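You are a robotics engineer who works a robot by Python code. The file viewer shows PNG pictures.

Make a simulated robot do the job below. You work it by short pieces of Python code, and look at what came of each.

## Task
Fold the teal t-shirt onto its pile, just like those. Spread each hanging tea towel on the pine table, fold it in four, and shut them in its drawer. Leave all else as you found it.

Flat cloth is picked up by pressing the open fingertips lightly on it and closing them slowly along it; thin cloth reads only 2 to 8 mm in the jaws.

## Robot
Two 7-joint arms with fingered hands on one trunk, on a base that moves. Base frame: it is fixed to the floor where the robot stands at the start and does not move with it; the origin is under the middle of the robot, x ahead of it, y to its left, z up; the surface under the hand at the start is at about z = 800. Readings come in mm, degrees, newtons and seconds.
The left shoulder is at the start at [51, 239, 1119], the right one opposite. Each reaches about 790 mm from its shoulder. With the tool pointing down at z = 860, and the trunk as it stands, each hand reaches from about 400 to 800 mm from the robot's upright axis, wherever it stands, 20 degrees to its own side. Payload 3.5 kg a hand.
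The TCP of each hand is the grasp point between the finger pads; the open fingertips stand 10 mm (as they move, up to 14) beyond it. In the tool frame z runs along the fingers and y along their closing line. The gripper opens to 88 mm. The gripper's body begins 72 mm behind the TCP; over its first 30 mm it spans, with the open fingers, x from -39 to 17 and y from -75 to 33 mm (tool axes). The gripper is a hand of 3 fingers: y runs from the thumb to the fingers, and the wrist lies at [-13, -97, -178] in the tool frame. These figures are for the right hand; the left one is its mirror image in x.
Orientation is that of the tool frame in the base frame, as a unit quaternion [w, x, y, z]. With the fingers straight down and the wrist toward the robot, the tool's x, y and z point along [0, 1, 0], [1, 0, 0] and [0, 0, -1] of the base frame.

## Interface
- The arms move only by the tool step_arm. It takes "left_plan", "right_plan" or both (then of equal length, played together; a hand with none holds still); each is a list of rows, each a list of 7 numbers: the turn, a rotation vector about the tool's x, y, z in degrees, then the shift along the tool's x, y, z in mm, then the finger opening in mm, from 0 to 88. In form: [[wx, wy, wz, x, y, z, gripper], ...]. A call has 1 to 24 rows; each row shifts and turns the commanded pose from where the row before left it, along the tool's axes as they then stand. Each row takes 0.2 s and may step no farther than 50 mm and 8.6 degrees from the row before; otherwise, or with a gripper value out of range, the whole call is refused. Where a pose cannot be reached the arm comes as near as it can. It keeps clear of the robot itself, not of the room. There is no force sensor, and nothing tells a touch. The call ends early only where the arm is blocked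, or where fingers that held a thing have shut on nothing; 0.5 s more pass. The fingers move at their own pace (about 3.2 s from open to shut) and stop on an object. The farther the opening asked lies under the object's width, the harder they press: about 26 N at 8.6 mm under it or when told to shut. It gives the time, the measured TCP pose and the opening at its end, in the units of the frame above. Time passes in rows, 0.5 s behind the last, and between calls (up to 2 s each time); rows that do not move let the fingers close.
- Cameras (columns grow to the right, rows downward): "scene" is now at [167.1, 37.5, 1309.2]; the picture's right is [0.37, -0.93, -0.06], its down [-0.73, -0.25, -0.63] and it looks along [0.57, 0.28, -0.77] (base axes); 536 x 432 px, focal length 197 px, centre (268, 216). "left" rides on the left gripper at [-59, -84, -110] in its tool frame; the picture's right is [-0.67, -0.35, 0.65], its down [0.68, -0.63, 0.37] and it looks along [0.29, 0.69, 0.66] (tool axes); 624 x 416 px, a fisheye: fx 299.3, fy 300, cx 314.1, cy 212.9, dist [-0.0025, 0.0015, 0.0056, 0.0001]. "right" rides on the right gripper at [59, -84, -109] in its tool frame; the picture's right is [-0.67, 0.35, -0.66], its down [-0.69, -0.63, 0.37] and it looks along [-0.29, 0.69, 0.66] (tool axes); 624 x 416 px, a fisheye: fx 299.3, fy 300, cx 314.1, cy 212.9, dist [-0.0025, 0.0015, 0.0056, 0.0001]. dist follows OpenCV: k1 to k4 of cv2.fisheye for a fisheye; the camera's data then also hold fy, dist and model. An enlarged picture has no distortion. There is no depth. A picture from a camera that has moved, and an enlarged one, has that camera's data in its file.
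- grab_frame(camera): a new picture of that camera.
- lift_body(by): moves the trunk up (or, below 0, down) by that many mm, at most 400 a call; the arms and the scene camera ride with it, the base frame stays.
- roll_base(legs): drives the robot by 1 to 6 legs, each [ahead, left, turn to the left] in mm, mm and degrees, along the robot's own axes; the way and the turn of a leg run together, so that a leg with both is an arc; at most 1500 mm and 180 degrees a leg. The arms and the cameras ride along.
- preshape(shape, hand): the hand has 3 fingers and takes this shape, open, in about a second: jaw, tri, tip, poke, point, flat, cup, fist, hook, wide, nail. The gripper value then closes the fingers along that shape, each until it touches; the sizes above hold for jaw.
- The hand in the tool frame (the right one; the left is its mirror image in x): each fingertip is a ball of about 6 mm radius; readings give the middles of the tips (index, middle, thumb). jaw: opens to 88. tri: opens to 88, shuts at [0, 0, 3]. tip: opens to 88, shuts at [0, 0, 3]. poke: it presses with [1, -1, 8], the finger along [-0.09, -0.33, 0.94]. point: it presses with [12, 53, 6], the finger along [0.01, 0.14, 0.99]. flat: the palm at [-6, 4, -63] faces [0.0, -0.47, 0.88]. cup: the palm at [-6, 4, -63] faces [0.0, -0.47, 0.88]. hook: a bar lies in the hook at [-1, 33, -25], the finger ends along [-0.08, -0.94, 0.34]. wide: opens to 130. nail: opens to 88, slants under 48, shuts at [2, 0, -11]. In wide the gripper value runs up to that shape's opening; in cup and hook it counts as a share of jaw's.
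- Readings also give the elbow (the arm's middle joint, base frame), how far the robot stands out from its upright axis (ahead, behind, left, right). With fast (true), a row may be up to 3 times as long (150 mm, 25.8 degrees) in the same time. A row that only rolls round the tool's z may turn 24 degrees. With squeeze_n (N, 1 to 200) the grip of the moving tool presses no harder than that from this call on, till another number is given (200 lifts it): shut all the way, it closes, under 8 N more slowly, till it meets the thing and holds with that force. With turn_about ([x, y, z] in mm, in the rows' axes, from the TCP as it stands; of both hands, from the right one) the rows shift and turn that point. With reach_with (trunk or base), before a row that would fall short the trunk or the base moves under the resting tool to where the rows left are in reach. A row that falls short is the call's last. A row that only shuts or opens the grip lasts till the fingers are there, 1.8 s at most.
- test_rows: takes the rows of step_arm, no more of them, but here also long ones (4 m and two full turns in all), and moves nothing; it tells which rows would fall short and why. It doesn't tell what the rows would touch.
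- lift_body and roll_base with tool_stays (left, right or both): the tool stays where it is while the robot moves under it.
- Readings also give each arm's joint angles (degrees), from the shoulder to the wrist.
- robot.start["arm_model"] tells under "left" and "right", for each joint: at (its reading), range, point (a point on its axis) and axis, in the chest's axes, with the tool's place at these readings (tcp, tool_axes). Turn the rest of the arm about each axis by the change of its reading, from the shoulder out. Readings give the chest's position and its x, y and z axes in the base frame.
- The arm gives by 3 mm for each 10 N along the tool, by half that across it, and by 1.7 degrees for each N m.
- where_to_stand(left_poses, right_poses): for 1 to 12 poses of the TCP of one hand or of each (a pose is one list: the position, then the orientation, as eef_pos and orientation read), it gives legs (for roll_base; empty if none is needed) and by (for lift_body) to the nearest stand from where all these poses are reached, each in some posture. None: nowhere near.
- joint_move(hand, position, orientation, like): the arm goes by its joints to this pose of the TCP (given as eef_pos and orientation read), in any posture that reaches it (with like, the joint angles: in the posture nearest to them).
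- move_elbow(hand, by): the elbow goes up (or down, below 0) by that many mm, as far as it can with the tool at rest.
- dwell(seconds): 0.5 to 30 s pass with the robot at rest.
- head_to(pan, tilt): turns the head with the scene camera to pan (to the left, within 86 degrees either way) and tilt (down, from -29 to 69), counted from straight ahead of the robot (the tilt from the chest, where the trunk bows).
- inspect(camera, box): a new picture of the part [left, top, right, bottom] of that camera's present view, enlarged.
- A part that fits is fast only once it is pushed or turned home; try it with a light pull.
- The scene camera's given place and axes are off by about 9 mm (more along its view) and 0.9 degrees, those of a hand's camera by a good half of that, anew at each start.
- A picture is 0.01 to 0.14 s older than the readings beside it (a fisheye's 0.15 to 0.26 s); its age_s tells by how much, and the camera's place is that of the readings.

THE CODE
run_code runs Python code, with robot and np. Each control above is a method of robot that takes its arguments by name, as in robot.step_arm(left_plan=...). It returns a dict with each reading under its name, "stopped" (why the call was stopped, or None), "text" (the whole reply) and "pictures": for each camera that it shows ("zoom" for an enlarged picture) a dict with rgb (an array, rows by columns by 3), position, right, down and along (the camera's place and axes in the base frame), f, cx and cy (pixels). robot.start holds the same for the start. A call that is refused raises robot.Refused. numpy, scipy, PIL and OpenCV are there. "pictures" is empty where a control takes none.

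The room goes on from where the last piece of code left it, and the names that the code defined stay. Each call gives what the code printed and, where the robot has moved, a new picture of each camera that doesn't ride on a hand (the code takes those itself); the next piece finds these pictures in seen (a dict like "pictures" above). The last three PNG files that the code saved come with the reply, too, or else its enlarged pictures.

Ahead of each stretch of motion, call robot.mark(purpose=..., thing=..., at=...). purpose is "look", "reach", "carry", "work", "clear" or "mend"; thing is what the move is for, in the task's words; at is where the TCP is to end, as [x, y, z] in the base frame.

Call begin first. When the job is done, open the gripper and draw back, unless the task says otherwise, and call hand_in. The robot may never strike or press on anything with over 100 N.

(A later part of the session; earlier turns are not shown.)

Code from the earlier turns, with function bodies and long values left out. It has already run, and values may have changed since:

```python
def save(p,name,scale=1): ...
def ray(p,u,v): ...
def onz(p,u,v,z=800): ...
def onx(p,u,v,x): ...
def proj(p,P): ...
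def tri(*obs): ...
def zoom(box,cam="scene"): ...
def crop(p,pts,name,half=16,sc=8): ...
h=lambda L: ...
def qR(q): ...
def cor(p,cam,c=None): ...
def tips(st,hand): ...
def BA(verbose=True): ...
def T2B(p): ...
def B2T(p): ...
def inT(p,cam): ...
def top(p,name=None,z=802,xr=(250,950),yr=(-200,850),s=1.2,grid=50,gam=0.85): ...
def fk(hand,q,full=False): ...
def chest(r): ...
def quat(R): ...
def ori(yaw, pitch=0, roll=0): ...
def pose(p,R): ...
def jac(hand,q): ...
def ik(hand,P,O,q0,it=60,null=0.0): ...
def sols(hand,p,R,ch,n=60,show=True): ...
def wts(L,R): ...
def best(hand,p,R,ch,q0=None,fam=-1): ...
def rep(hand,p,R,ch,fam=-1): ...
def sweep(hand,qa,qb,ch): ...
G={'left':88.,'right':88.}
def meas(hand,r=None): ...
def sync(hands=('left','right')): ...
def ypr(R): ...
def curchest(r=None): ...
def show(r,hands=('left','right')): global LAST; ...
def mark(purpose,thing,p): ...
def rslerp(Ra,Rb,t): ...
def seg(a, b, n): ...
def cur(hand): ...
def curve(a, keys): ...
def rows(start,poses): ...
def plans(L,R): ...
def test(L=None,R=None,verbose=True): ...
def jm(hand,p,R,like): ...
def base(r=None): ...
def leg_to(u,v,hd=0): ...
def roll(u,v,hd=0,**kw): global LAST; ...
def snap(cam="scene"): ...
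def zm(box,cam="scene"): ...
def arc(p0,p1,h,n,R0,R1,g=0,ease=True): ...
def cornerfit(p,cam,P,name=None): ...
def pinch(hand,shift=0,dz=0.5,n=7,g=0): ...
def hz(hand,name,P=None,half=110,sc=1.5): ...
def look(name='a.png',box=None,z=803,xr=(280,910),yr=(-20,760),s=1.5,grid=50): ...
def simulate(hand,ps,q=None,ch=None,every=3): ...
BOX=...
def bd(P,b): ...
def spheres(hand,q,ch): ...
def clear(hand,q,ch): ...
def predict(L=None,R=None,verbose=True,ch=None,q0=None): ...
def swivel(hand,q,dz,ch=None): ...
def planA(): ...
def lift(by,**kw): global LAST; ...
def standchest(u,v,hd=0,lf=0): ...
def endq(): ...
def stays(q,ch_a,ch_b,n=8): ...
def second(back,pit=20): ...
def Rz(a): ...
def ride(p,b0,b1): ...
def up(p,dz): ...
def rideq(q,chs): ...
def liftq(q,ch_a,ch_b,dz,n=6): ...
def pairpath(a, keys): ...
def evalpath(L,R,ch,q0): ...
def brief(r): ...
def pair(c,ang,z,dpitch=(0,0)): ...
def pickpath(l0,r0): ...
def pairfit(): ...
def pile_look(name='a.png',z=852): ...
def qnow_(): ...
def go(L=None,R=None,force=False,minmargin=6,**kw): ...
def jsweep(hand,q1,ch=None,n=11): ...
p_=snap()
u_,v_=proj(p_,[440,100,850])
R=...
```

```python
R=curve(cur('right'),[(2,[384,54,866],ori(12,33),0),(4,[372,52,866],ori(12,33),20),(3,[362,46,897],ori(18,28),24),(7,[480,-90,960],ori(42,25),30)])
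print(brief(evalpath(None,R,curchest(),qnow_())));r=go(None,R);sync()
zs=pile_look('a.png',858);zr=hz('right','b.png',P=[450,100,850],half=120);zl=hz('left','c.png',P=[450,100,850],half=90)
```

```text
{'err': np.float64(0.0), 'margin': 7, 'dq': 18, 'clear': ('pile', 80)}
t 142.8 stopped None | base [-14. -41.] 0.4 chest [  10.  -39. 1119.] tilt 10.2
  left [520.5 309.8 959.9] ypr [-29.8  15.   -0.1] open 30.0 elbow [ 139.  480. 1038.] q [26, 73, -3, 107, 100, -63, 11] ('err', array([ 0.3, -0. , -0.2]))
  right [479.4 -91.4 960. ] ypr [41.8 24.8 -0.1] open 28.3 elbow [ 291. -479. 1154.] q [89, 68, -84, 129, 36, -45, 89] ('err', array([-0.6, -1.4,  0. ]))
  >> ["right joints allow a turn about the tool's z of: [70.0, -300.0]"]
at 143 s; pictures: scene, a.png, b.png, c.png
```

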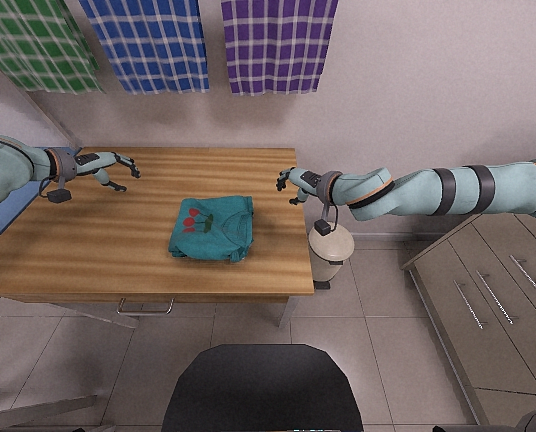

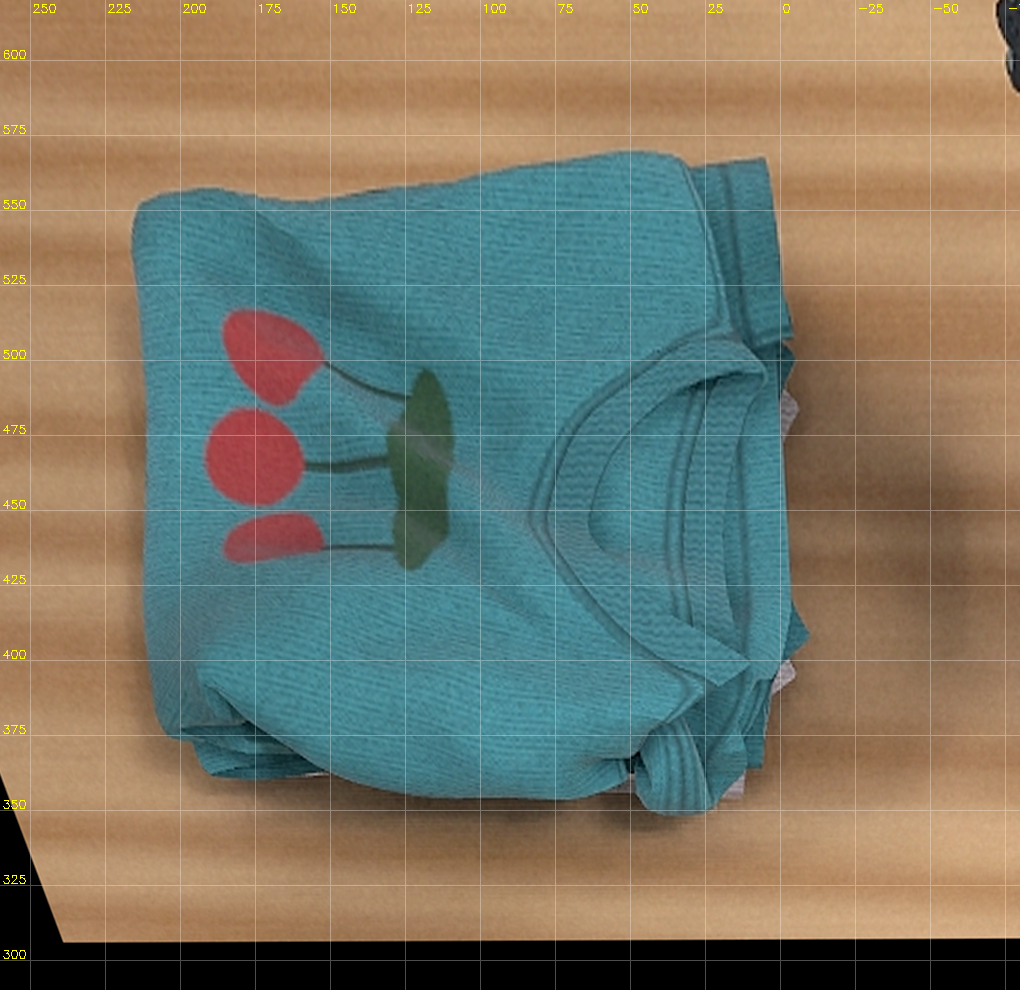

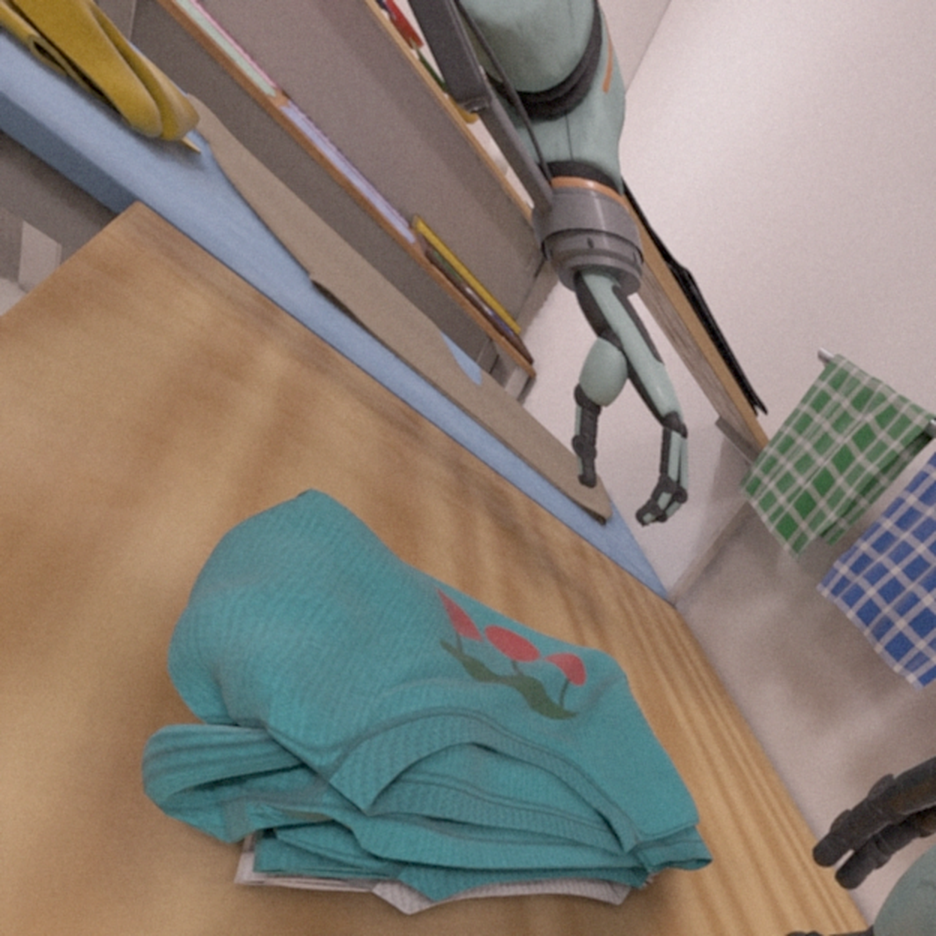

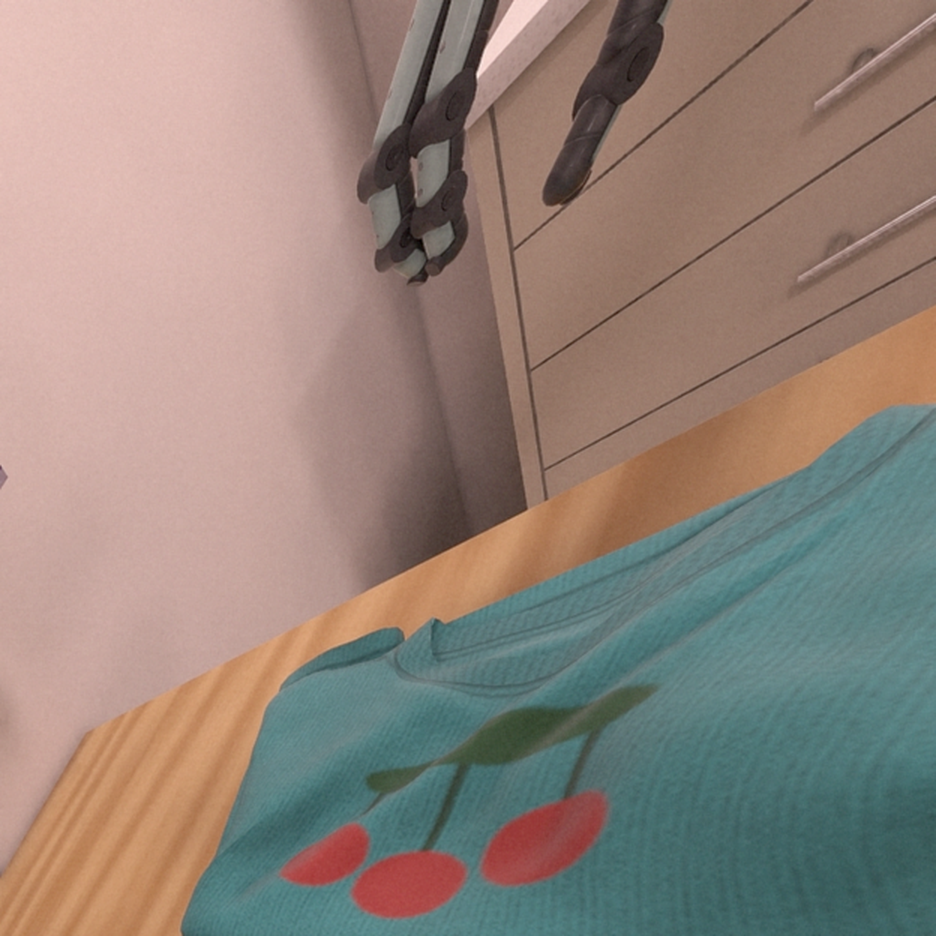

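```python
def via(p,u,v,z): return (p,*proj(p,[u,v,z]))
print('hump tip',tri(via(zs,393,193,858),(zr,312/1.5,491/1.5)))
print('collar near',tri(via(zs,398,10,858),(zr,367/1.5,808/1.5)),'collar far',tri(via(zs,495,5,858),(zr,640/1.5,850/1.5)))
print('leaf',tri(via(zs,430,123,858),(zr,441/1.5,642/1.5),(zl,658/1.5,690/1.5)),tri(via(zs,497,118,858),(zr,577/1.5,714/1.5),(zl,367/1.5,780/1.5)))
print('cherry',tri(via(zs,467,175,858),(zr,511/1.5,643/1.5),(zl,408/1.5,885/1.5)))
print('hem loop',tri(via(zs,349,32,858),(zr,143/1.5,765/1.5)),'grey corner',tri(via(zs,354,14,858),(zr,236/1.5,882/1.5)))
for px in ((240,530),(185,600),(170,660),(390,555)):
    print(px,[onx(zr,px[0]/1.5,px[1]/1.5,U).round().tolist() for U in (360,380,400,420)])
p_=snap();u_,v_=proj(p_,[440,100,850]);save(zm([u_-55,v_-45,u_+55,v_+45]),'a.png',1.8)
```

```text
hump tip (array([376.6, 177.8, 886.3]), [1.2, 1.2])
collar near (array([394.2,   9.2, 864.9]), [0.0, 0.0]) collar far (array([499.2,   4.4, 858.5]), [3.7, 3.7])
leaf (array([420.4, 118.4, 872.1]), [1.0, 1.0, 0.5]) (array([494.2, 118. , 860. ]), [1.4, 1.2, 0.5])
cherry (array([466. , 176.3, 857.3]), [1.7, 1.8, 0.8])
hem loop (array([355.1,  34.3, 844.1]), [0.0, 0.0]) grey corner (array([378.1,  20.6, 802.6]), [0.8, 0.8])
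(240, 530) [[360.0, 96.0, 897.0], [380.0, 834.0, 487.0], [400.0, 1572.0, 76.0], [420.0, 2310.0, -334.0]]
(185, 600) [[360.0, 3214.0, -1356.0], [380.0, 14453.0, -9354.0], [400.0, 25691.0, -17351.0], [420.0, 36930.0, -25349.0]]
(170, 660) [[360.0, 1635.0, -457.0], [380.0, 7558.0, -5427.0], [400.0, 13481.0, -10397.0], [420.0, 19404.0, -15367.0]]
(390, 555) [[360.0, -87.0, 1002.0], [380.0, 36.0, 943.0], [400.0, 159.0, 884.0], [420.0, 282.0, 825.0]]
at 143 s; pictures: a.png
```

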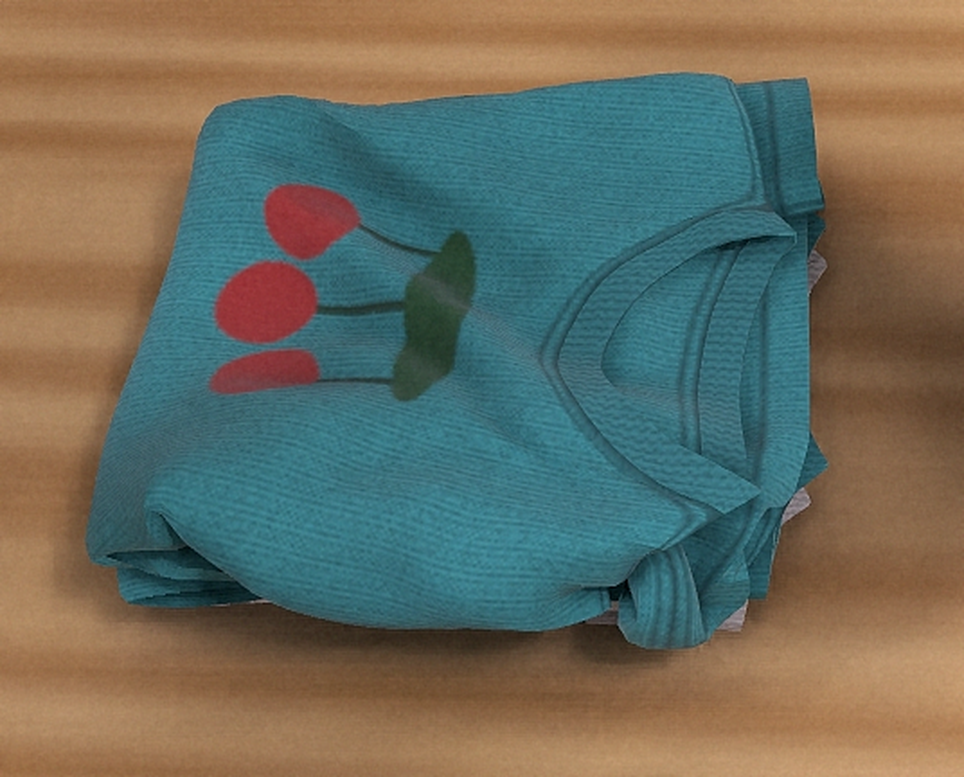

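```python
mark("work","teal t-shirt",[388,110,800])
r=robot.preshape(shape="flat",hand="right");show(r,('right',));print(r['right_fingertips'],r['right_shape'])
T=np.array(r['right_fingertips']);n_=np.array([0,-0.47,0.88]);print('along palm normal',T@n_,'palm',np.array([-6,4,-63])@n_)
G['right']=88.
def palm(p,R_): return np.array(p,float)-R_@[-6,4,-63]
Rp=ori(84,26)
R=curve(cur('right'),[(8,palm([384,85,915],Rp),Rp,88),(5,palm([388,88,858],Rp),Rp,88)])
print(brief(evalpath(None,R,curchest(),qnow_())));predict(None,R);print((R[-1][0]+T@Rp.T).round(),'cam',(R[-1][0]+Rp@[59,-84,-110]).round(),'wrist',(R[-1][0]+Rp@[-13,-97,-178]).round())
hz('right','a.png',half=200)
```

```text
t 143.7 stopped None | base [-14. -41.] 0.5 chest [  10.  -39. 1119.] tilt 10.2
  right [478.9 -91.1 959.9] ypr [41.7 24.8 -0. ] open 80.6 elbow [ 291. -479. 1154.] q [89, 68, -84, 129, 36, -46, 89] ('err', array([-0.5,  0.2, -0.1]))
[[9.8, 78.2, -18.0], [-8.8, 85.3, -12.9], [40.1, 43.1, -37.6]] flat
along palm normal [-52.594 -51.443 -53.345] palm -57.32
{'err': np.float64(0.0), 'margin': 16, 'dq': 9, 'clear': ('pile', -2)}
right end q [82, 27, -96, 96, 14, -9, 64] elbow [ 358. -312. 1039.] ik err 0.0 max dq 9 clear {'table': (35, 'palm', 12), 'pile': (-2, 'palm', 12)}
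[[381. 176. 850.]
 [401. 182. 849.]
 [347. 139. 852.]] cam [313.  -4. 862.] wrist [380. -53. 917.]
at 144 s; pictures: scene, a.png
```

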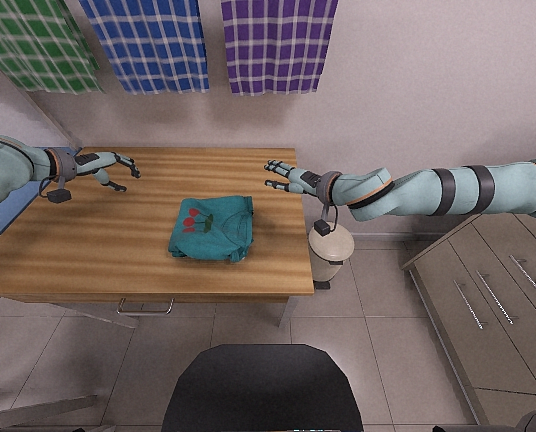

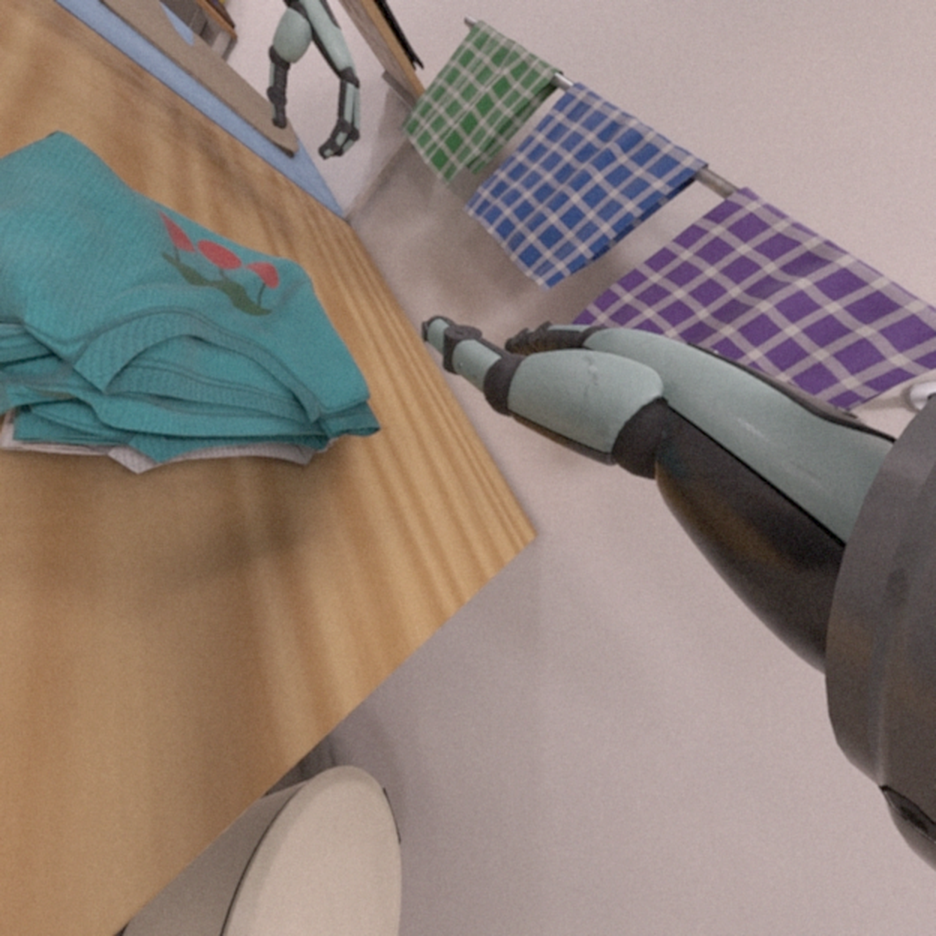

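```python
Rp=ori(84,24)
R=curve(cur('right'),[(8,palm([383,92,918],Rp),Rp,88),(3,palm([385,93,880],Rp),Rp,88),(3,palm([388,94,864],Rp),Rp,88)])
print(brief(evalpath(None,R,curchest(),qnow_())),test(None,R,False))
r=go(None,R,force=True)
p_=snap();u_,v_=proj(p_,[440,100,850]);save(zm([u_-55,v_-45,u_+55,v_+45]),'a.png',1.5)
R=curve(cur('right'),[(4,palm([386,88,920],Rp),Rp,88),(7,[520,-130,950],ori(45,30),88)])
print(brief(evalpath(None,R,curchest(),qnow_())),test(None,R,False))
```

```text
{'err': np.float64(0.0), 'margin': 16, 'dq': 9, 'clear': ('pile', 6)} True
t 147.0 stopped None | base [-14. -41.] 0.4 chest [  10.  -38. 1119.] tilt 10.2
  left [520.3 309.9 960. ] ypr [-29.8  15.   -0.1] open 30.0 elbow [ 139.  480. 1038.] q [26, 73, -3, 107, 100, -63, 11] ('err', array([-0.2,  0. ,  0.1]))
  right [383.8 116.9 805.8] ypr [84.  24.2 -0.2] open 0.0 elbow [ 361. -306. 1053.] q [85, 27, -96, 98, 21, -11, 62] ('err', array([-0.5,  0.5,  1. ]))
  >> ["right joints allow a turn about the tool's z of: [110.0, -110.0]"]
{'err': np.float64(0.0), 'margin': 21, 'dq': 9, 'clear': ('pile', 20)} True
at 147 s; pictures: scene, a.png
```

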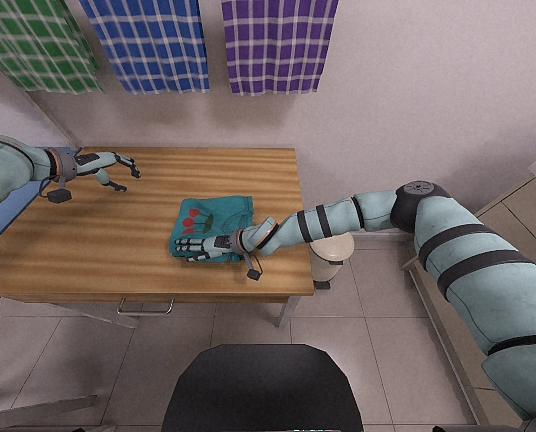

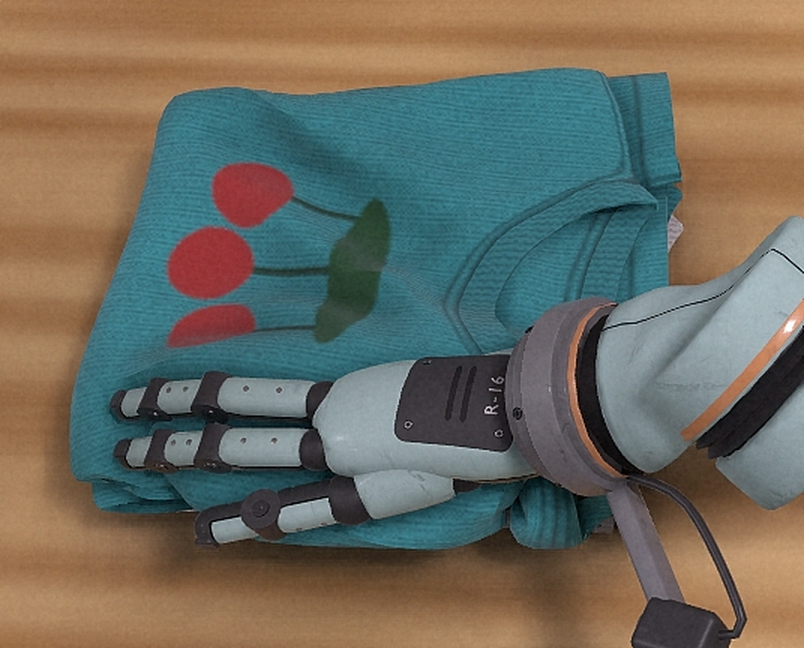

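```python
mark("clear","teal t-shirt",[520,-130,950])
r=go(None,R);r=robot.preshape(shape="jaw",hand="right");show(r,('right',));sync();G['right']=88.
zs=pile_look('a.png',858);zr=hz('right','b.png',P=[450,100,850],half=120)
```

```text
Traceback (most recent call last):
  File "code81", line 2, in <module>
    r=go(None,R);r=robot.preshape(shape="jaw",hand="right");show(r,('right',));sync();G['right']=88.
  File "code70", line 8, in go
    return _go(L,R,**kw)
  File "code16", line 39, in go
    assert kw.get('fast') or (np.linalg.norm(rw[:,3:6],axis=1).max()<=50 and np.linalg.norm(rw[:,:3],axis=1).max()<=8.6),('step too long',hd)
           ^^^^^^^^^^^^^^^^^^^^^^^^^^^^^^^^^^^^^^^^^^^^^^^^^^^^^^^^^^^^^^^^^^^^^^^^^^^^^^^^^^^^^^^^^^^^^^^^^^^^^^^^^^^^^
AssertionError: ('step too long', 'right')
at 147 s; pictures: scene
```

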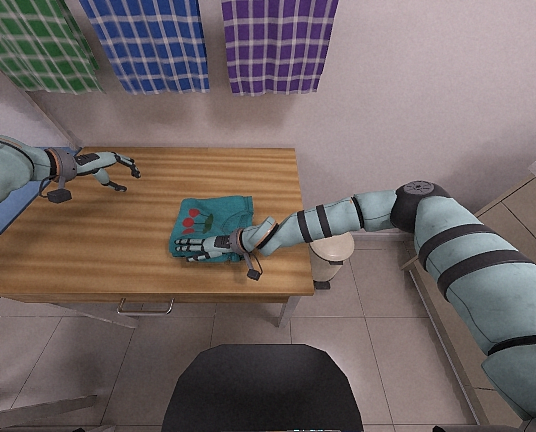

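```python
R=curve(cur('right'),[(4,palm([386,88,920],Rp),Rp,88),(10,[520,-130,950],ori(45,30),88)])
r=go(None,R);r=robot.preshape(shape="jaw",hand="right");show(r,('right',));sync();G['right']=88.
zs=pile_look('a.png',858);zr=hz('right','b.png',P=[450,100,850],half=120)
```

```text
t 150.7 stopped None | base [-14. -41.] 0.5 chest [  11.  -39. 1118.] tilt 10.3
  left [520.5 309.6 959.9] ypr [-29.8  15.   -0.1] open 30.0 elbow [ 139.  480. 1037.] q [26, 74, -3, 107, 100, -63, 11] ('err', array([-0. , -0.2,  0. ]))
  right [ 519.9 -129.9  949.7] ypr [45.1 30.  -0.1] open 0.0 elbow [ 269. -503. 1137.] q [82, 73, -81, 121, 24, -25, 80] ('err', array([-0.1,  0.1, -0.3]))
  >> ["right joints allow a turn about the tool's z of: [90.0, -290.0]"]
t 151.6 stopped None | base [-14. -41.] 0.4 chest [  10.  -39. 1118.] tilt 10.3
  right [ 519.5 -129.7  949.7] ypr [45.2 29.9 -0.2] open 84.0 elbow [ 269. -503. 1137.] q [82, 73, -81, 121, 24, -25, 81] ('err', array([-0.5,  0.3, -0.3]))
at 152 s; pictures: scene, a.png, b.png
```

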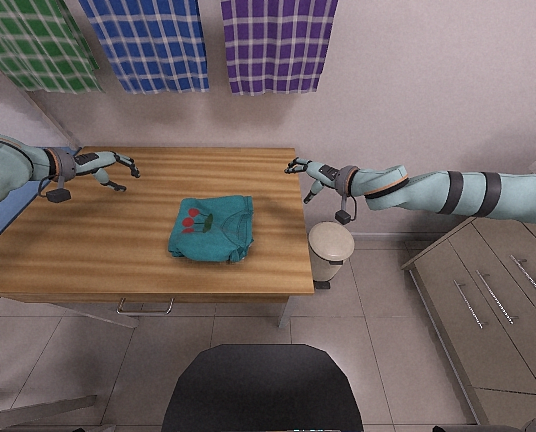

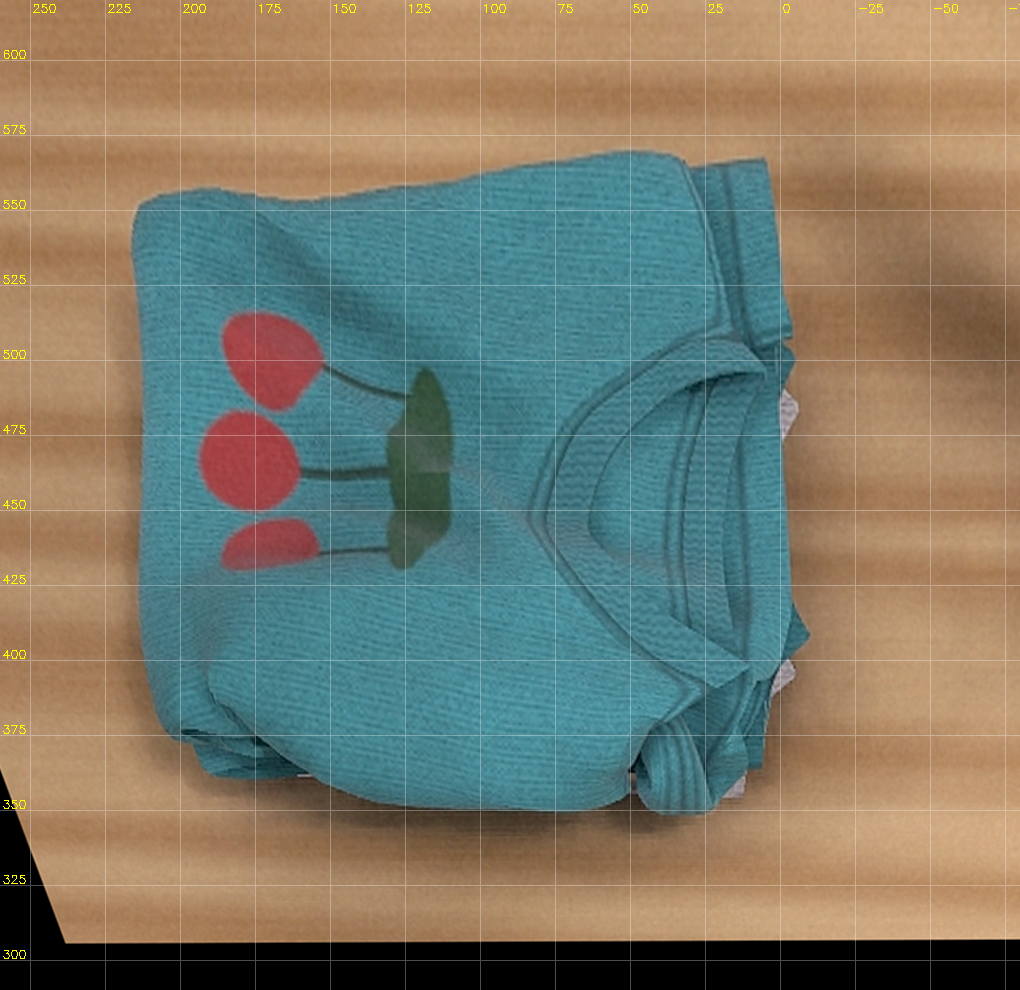

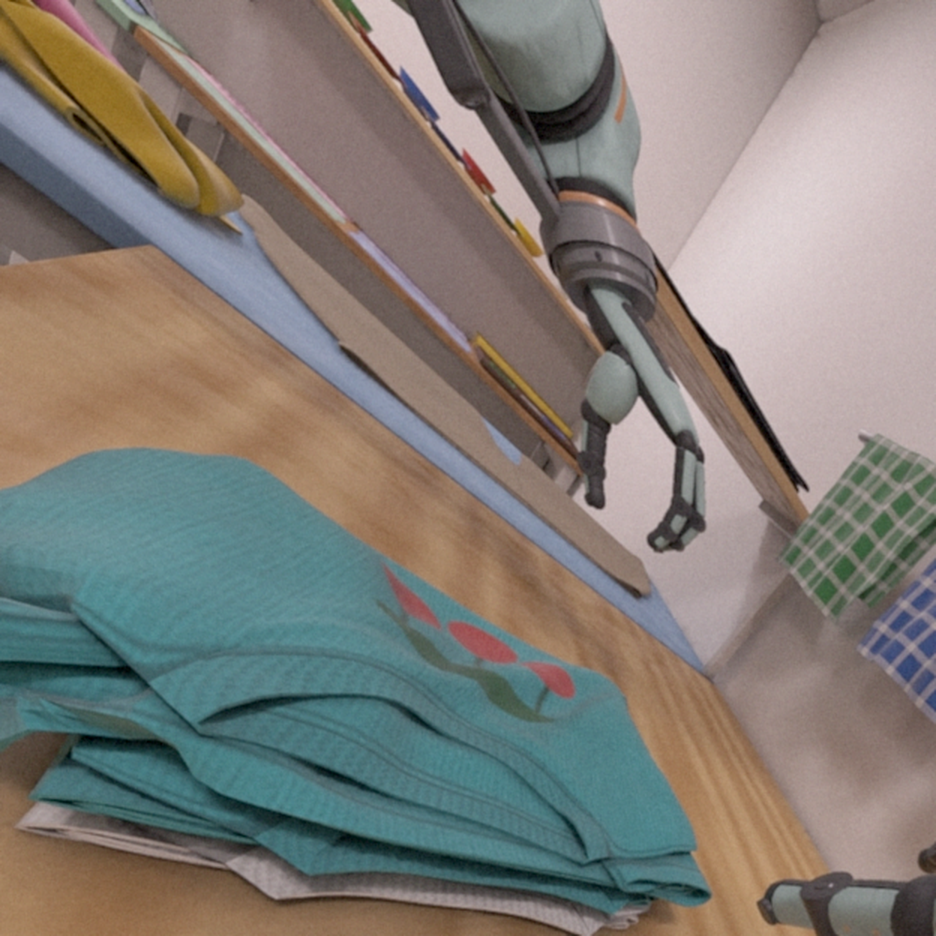

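```python
BOX['pile']=([350,-12,800],[572,222,886])
zs=zm([215,55,335,110]);save(zs,'a.png',2)
zr=hz('right','b.png',P=[810,-40,1070],half=130);zl=hz('left','c.png',P=[810,-20,1070],half=70)
```

```text
at 152 s; pictures: a.png, b.png, c.png
```

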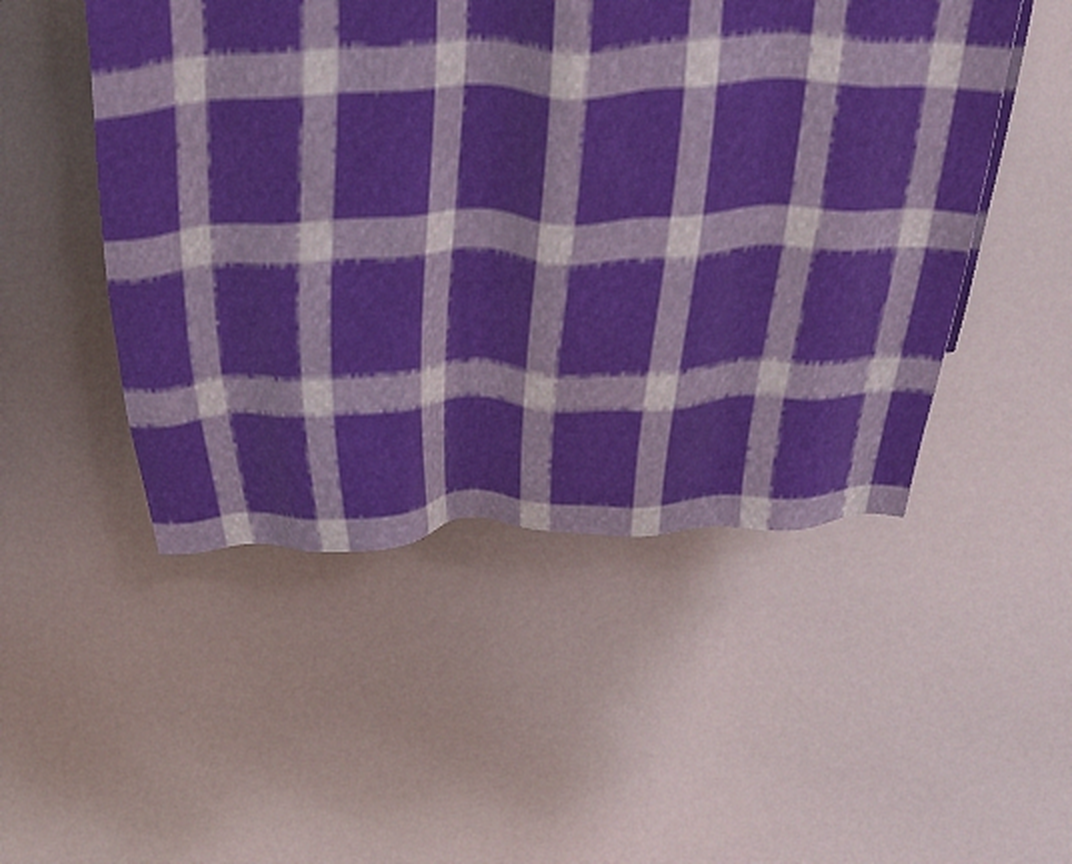

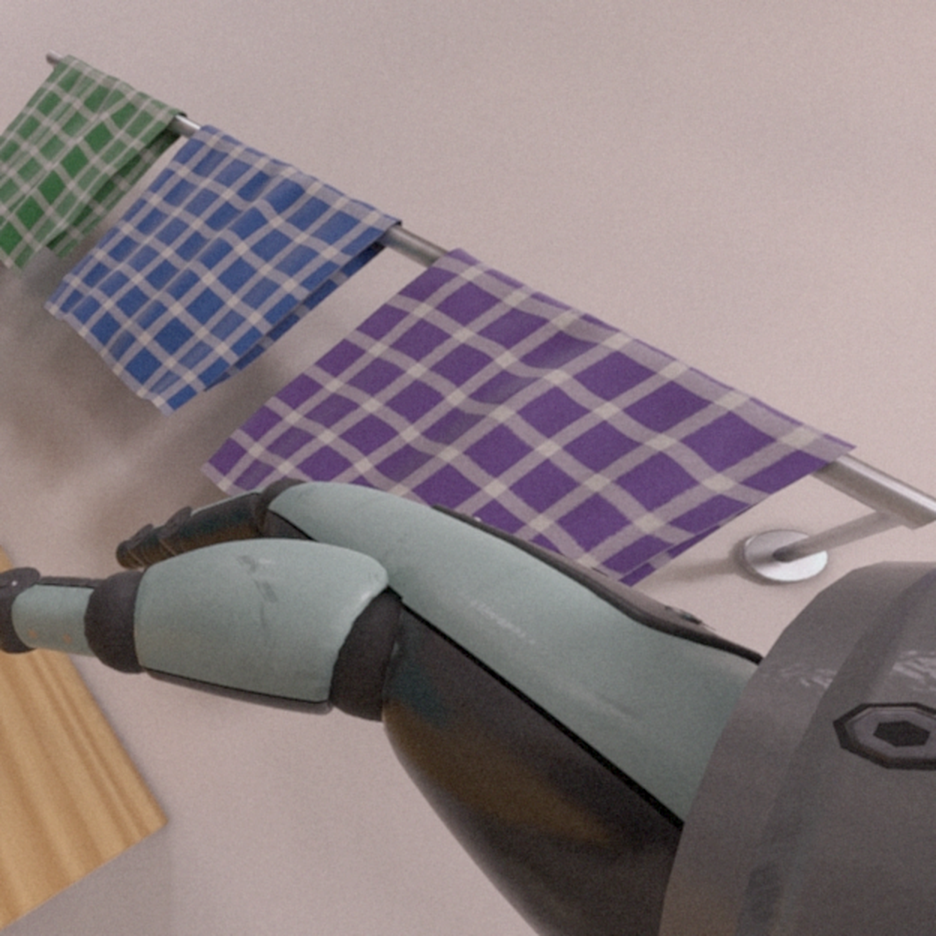

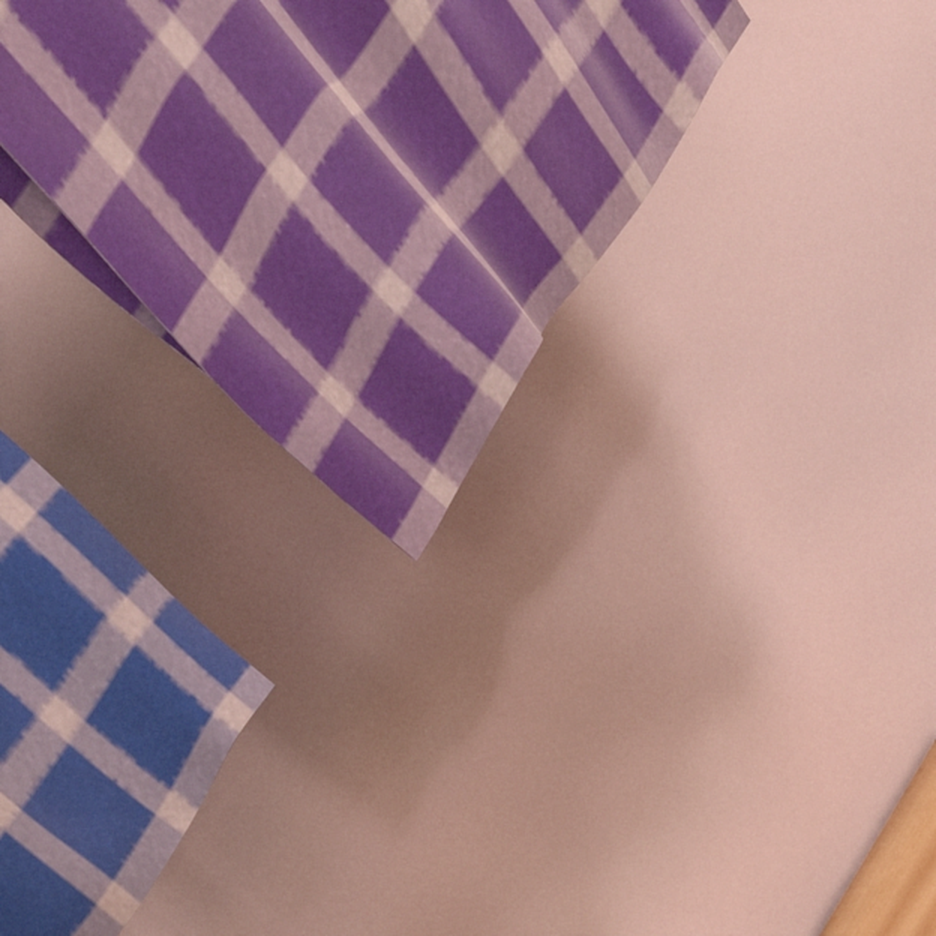

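```python
import time, inspect as I_
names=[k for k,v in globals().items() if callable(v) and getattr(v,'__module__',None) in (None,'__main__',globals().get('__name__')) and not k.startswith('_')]
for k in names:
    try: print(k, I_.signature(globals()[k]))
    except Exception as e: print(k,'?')
print(BOX)
print(base())
```

```text
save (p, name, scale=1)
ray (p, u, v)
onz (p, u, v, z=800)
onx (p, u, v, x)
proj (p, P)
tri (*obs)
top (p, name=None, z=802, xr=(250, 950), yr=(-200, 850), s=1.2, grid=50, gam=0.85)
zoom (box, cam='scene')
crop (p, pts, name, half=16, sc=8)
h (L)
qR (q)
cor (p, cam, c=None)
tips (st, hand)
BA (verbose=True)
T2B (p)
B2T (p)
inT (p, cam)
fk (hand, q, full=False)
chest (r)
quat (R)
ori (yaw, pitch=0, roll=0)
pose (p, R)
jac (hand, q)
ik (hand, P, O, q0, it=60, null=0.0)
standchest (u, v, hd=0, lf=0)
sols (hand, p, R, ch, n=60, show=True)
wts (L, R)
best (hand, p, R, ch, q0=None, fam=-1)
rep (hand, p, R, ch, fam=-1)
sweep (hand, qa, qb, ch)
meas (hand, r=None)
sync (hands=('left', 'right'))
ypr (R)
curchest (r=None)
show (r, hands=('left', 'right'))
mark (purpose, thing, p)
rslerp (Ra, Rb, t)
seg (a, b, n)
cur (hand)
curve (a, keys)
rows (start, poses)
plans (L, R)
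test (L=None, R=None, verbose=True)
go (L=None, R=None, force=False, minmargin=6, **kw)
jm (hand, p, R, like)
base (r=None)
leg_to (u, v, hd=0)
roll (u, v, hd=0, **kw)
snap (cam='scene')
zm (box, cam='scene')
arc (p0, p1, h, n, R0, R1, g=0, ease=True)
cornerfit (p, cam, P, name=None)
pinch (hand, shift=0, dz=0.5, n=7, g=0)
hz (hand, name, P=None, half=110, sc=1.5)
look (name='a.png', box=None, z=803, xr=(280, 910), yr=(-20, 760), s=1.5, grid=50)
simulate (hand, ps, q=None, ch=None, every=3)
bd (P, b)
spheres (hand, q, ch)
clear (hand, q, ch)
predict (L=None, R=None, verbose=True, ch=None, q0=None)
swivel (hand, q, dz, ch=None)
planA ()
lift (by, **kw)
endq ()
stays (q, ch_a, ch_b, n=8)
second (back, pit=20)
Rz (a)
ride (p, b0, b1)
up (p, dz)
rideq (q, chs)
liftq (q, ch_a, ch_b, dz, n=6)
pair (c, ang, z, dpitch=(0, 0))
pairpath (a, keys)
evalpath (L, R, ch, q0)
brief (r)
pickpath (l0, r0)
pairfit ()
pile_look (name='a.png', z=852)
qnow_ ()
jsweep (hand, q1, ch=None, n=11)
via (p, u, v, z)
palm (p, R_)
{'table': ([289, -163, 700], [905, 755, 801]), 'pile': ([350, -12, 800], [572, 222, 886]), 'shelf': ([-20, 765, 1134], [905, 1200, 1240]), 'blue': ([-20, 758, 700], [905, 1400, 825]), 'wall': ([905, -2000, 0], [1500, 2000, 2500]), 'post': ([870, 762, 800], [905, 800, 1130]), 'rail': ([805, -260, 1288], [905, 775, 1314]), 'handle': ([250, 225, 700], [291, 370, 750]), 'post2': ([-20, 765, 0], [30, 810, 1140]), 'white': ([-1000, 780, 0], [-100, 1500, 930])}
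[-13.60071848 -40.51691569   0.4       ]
at 152 s; pictures: none, as the robot has not moved
```

```python
sc=snap('scene'); save(sc,'a.png',2)
r_=snap('right'); save(r_,'b.png',1.5)
l_=snap('left'); save(l_,'c.png',1.5)
```

```text
at 152 s; pictures: a.png, b.png, c.png
```

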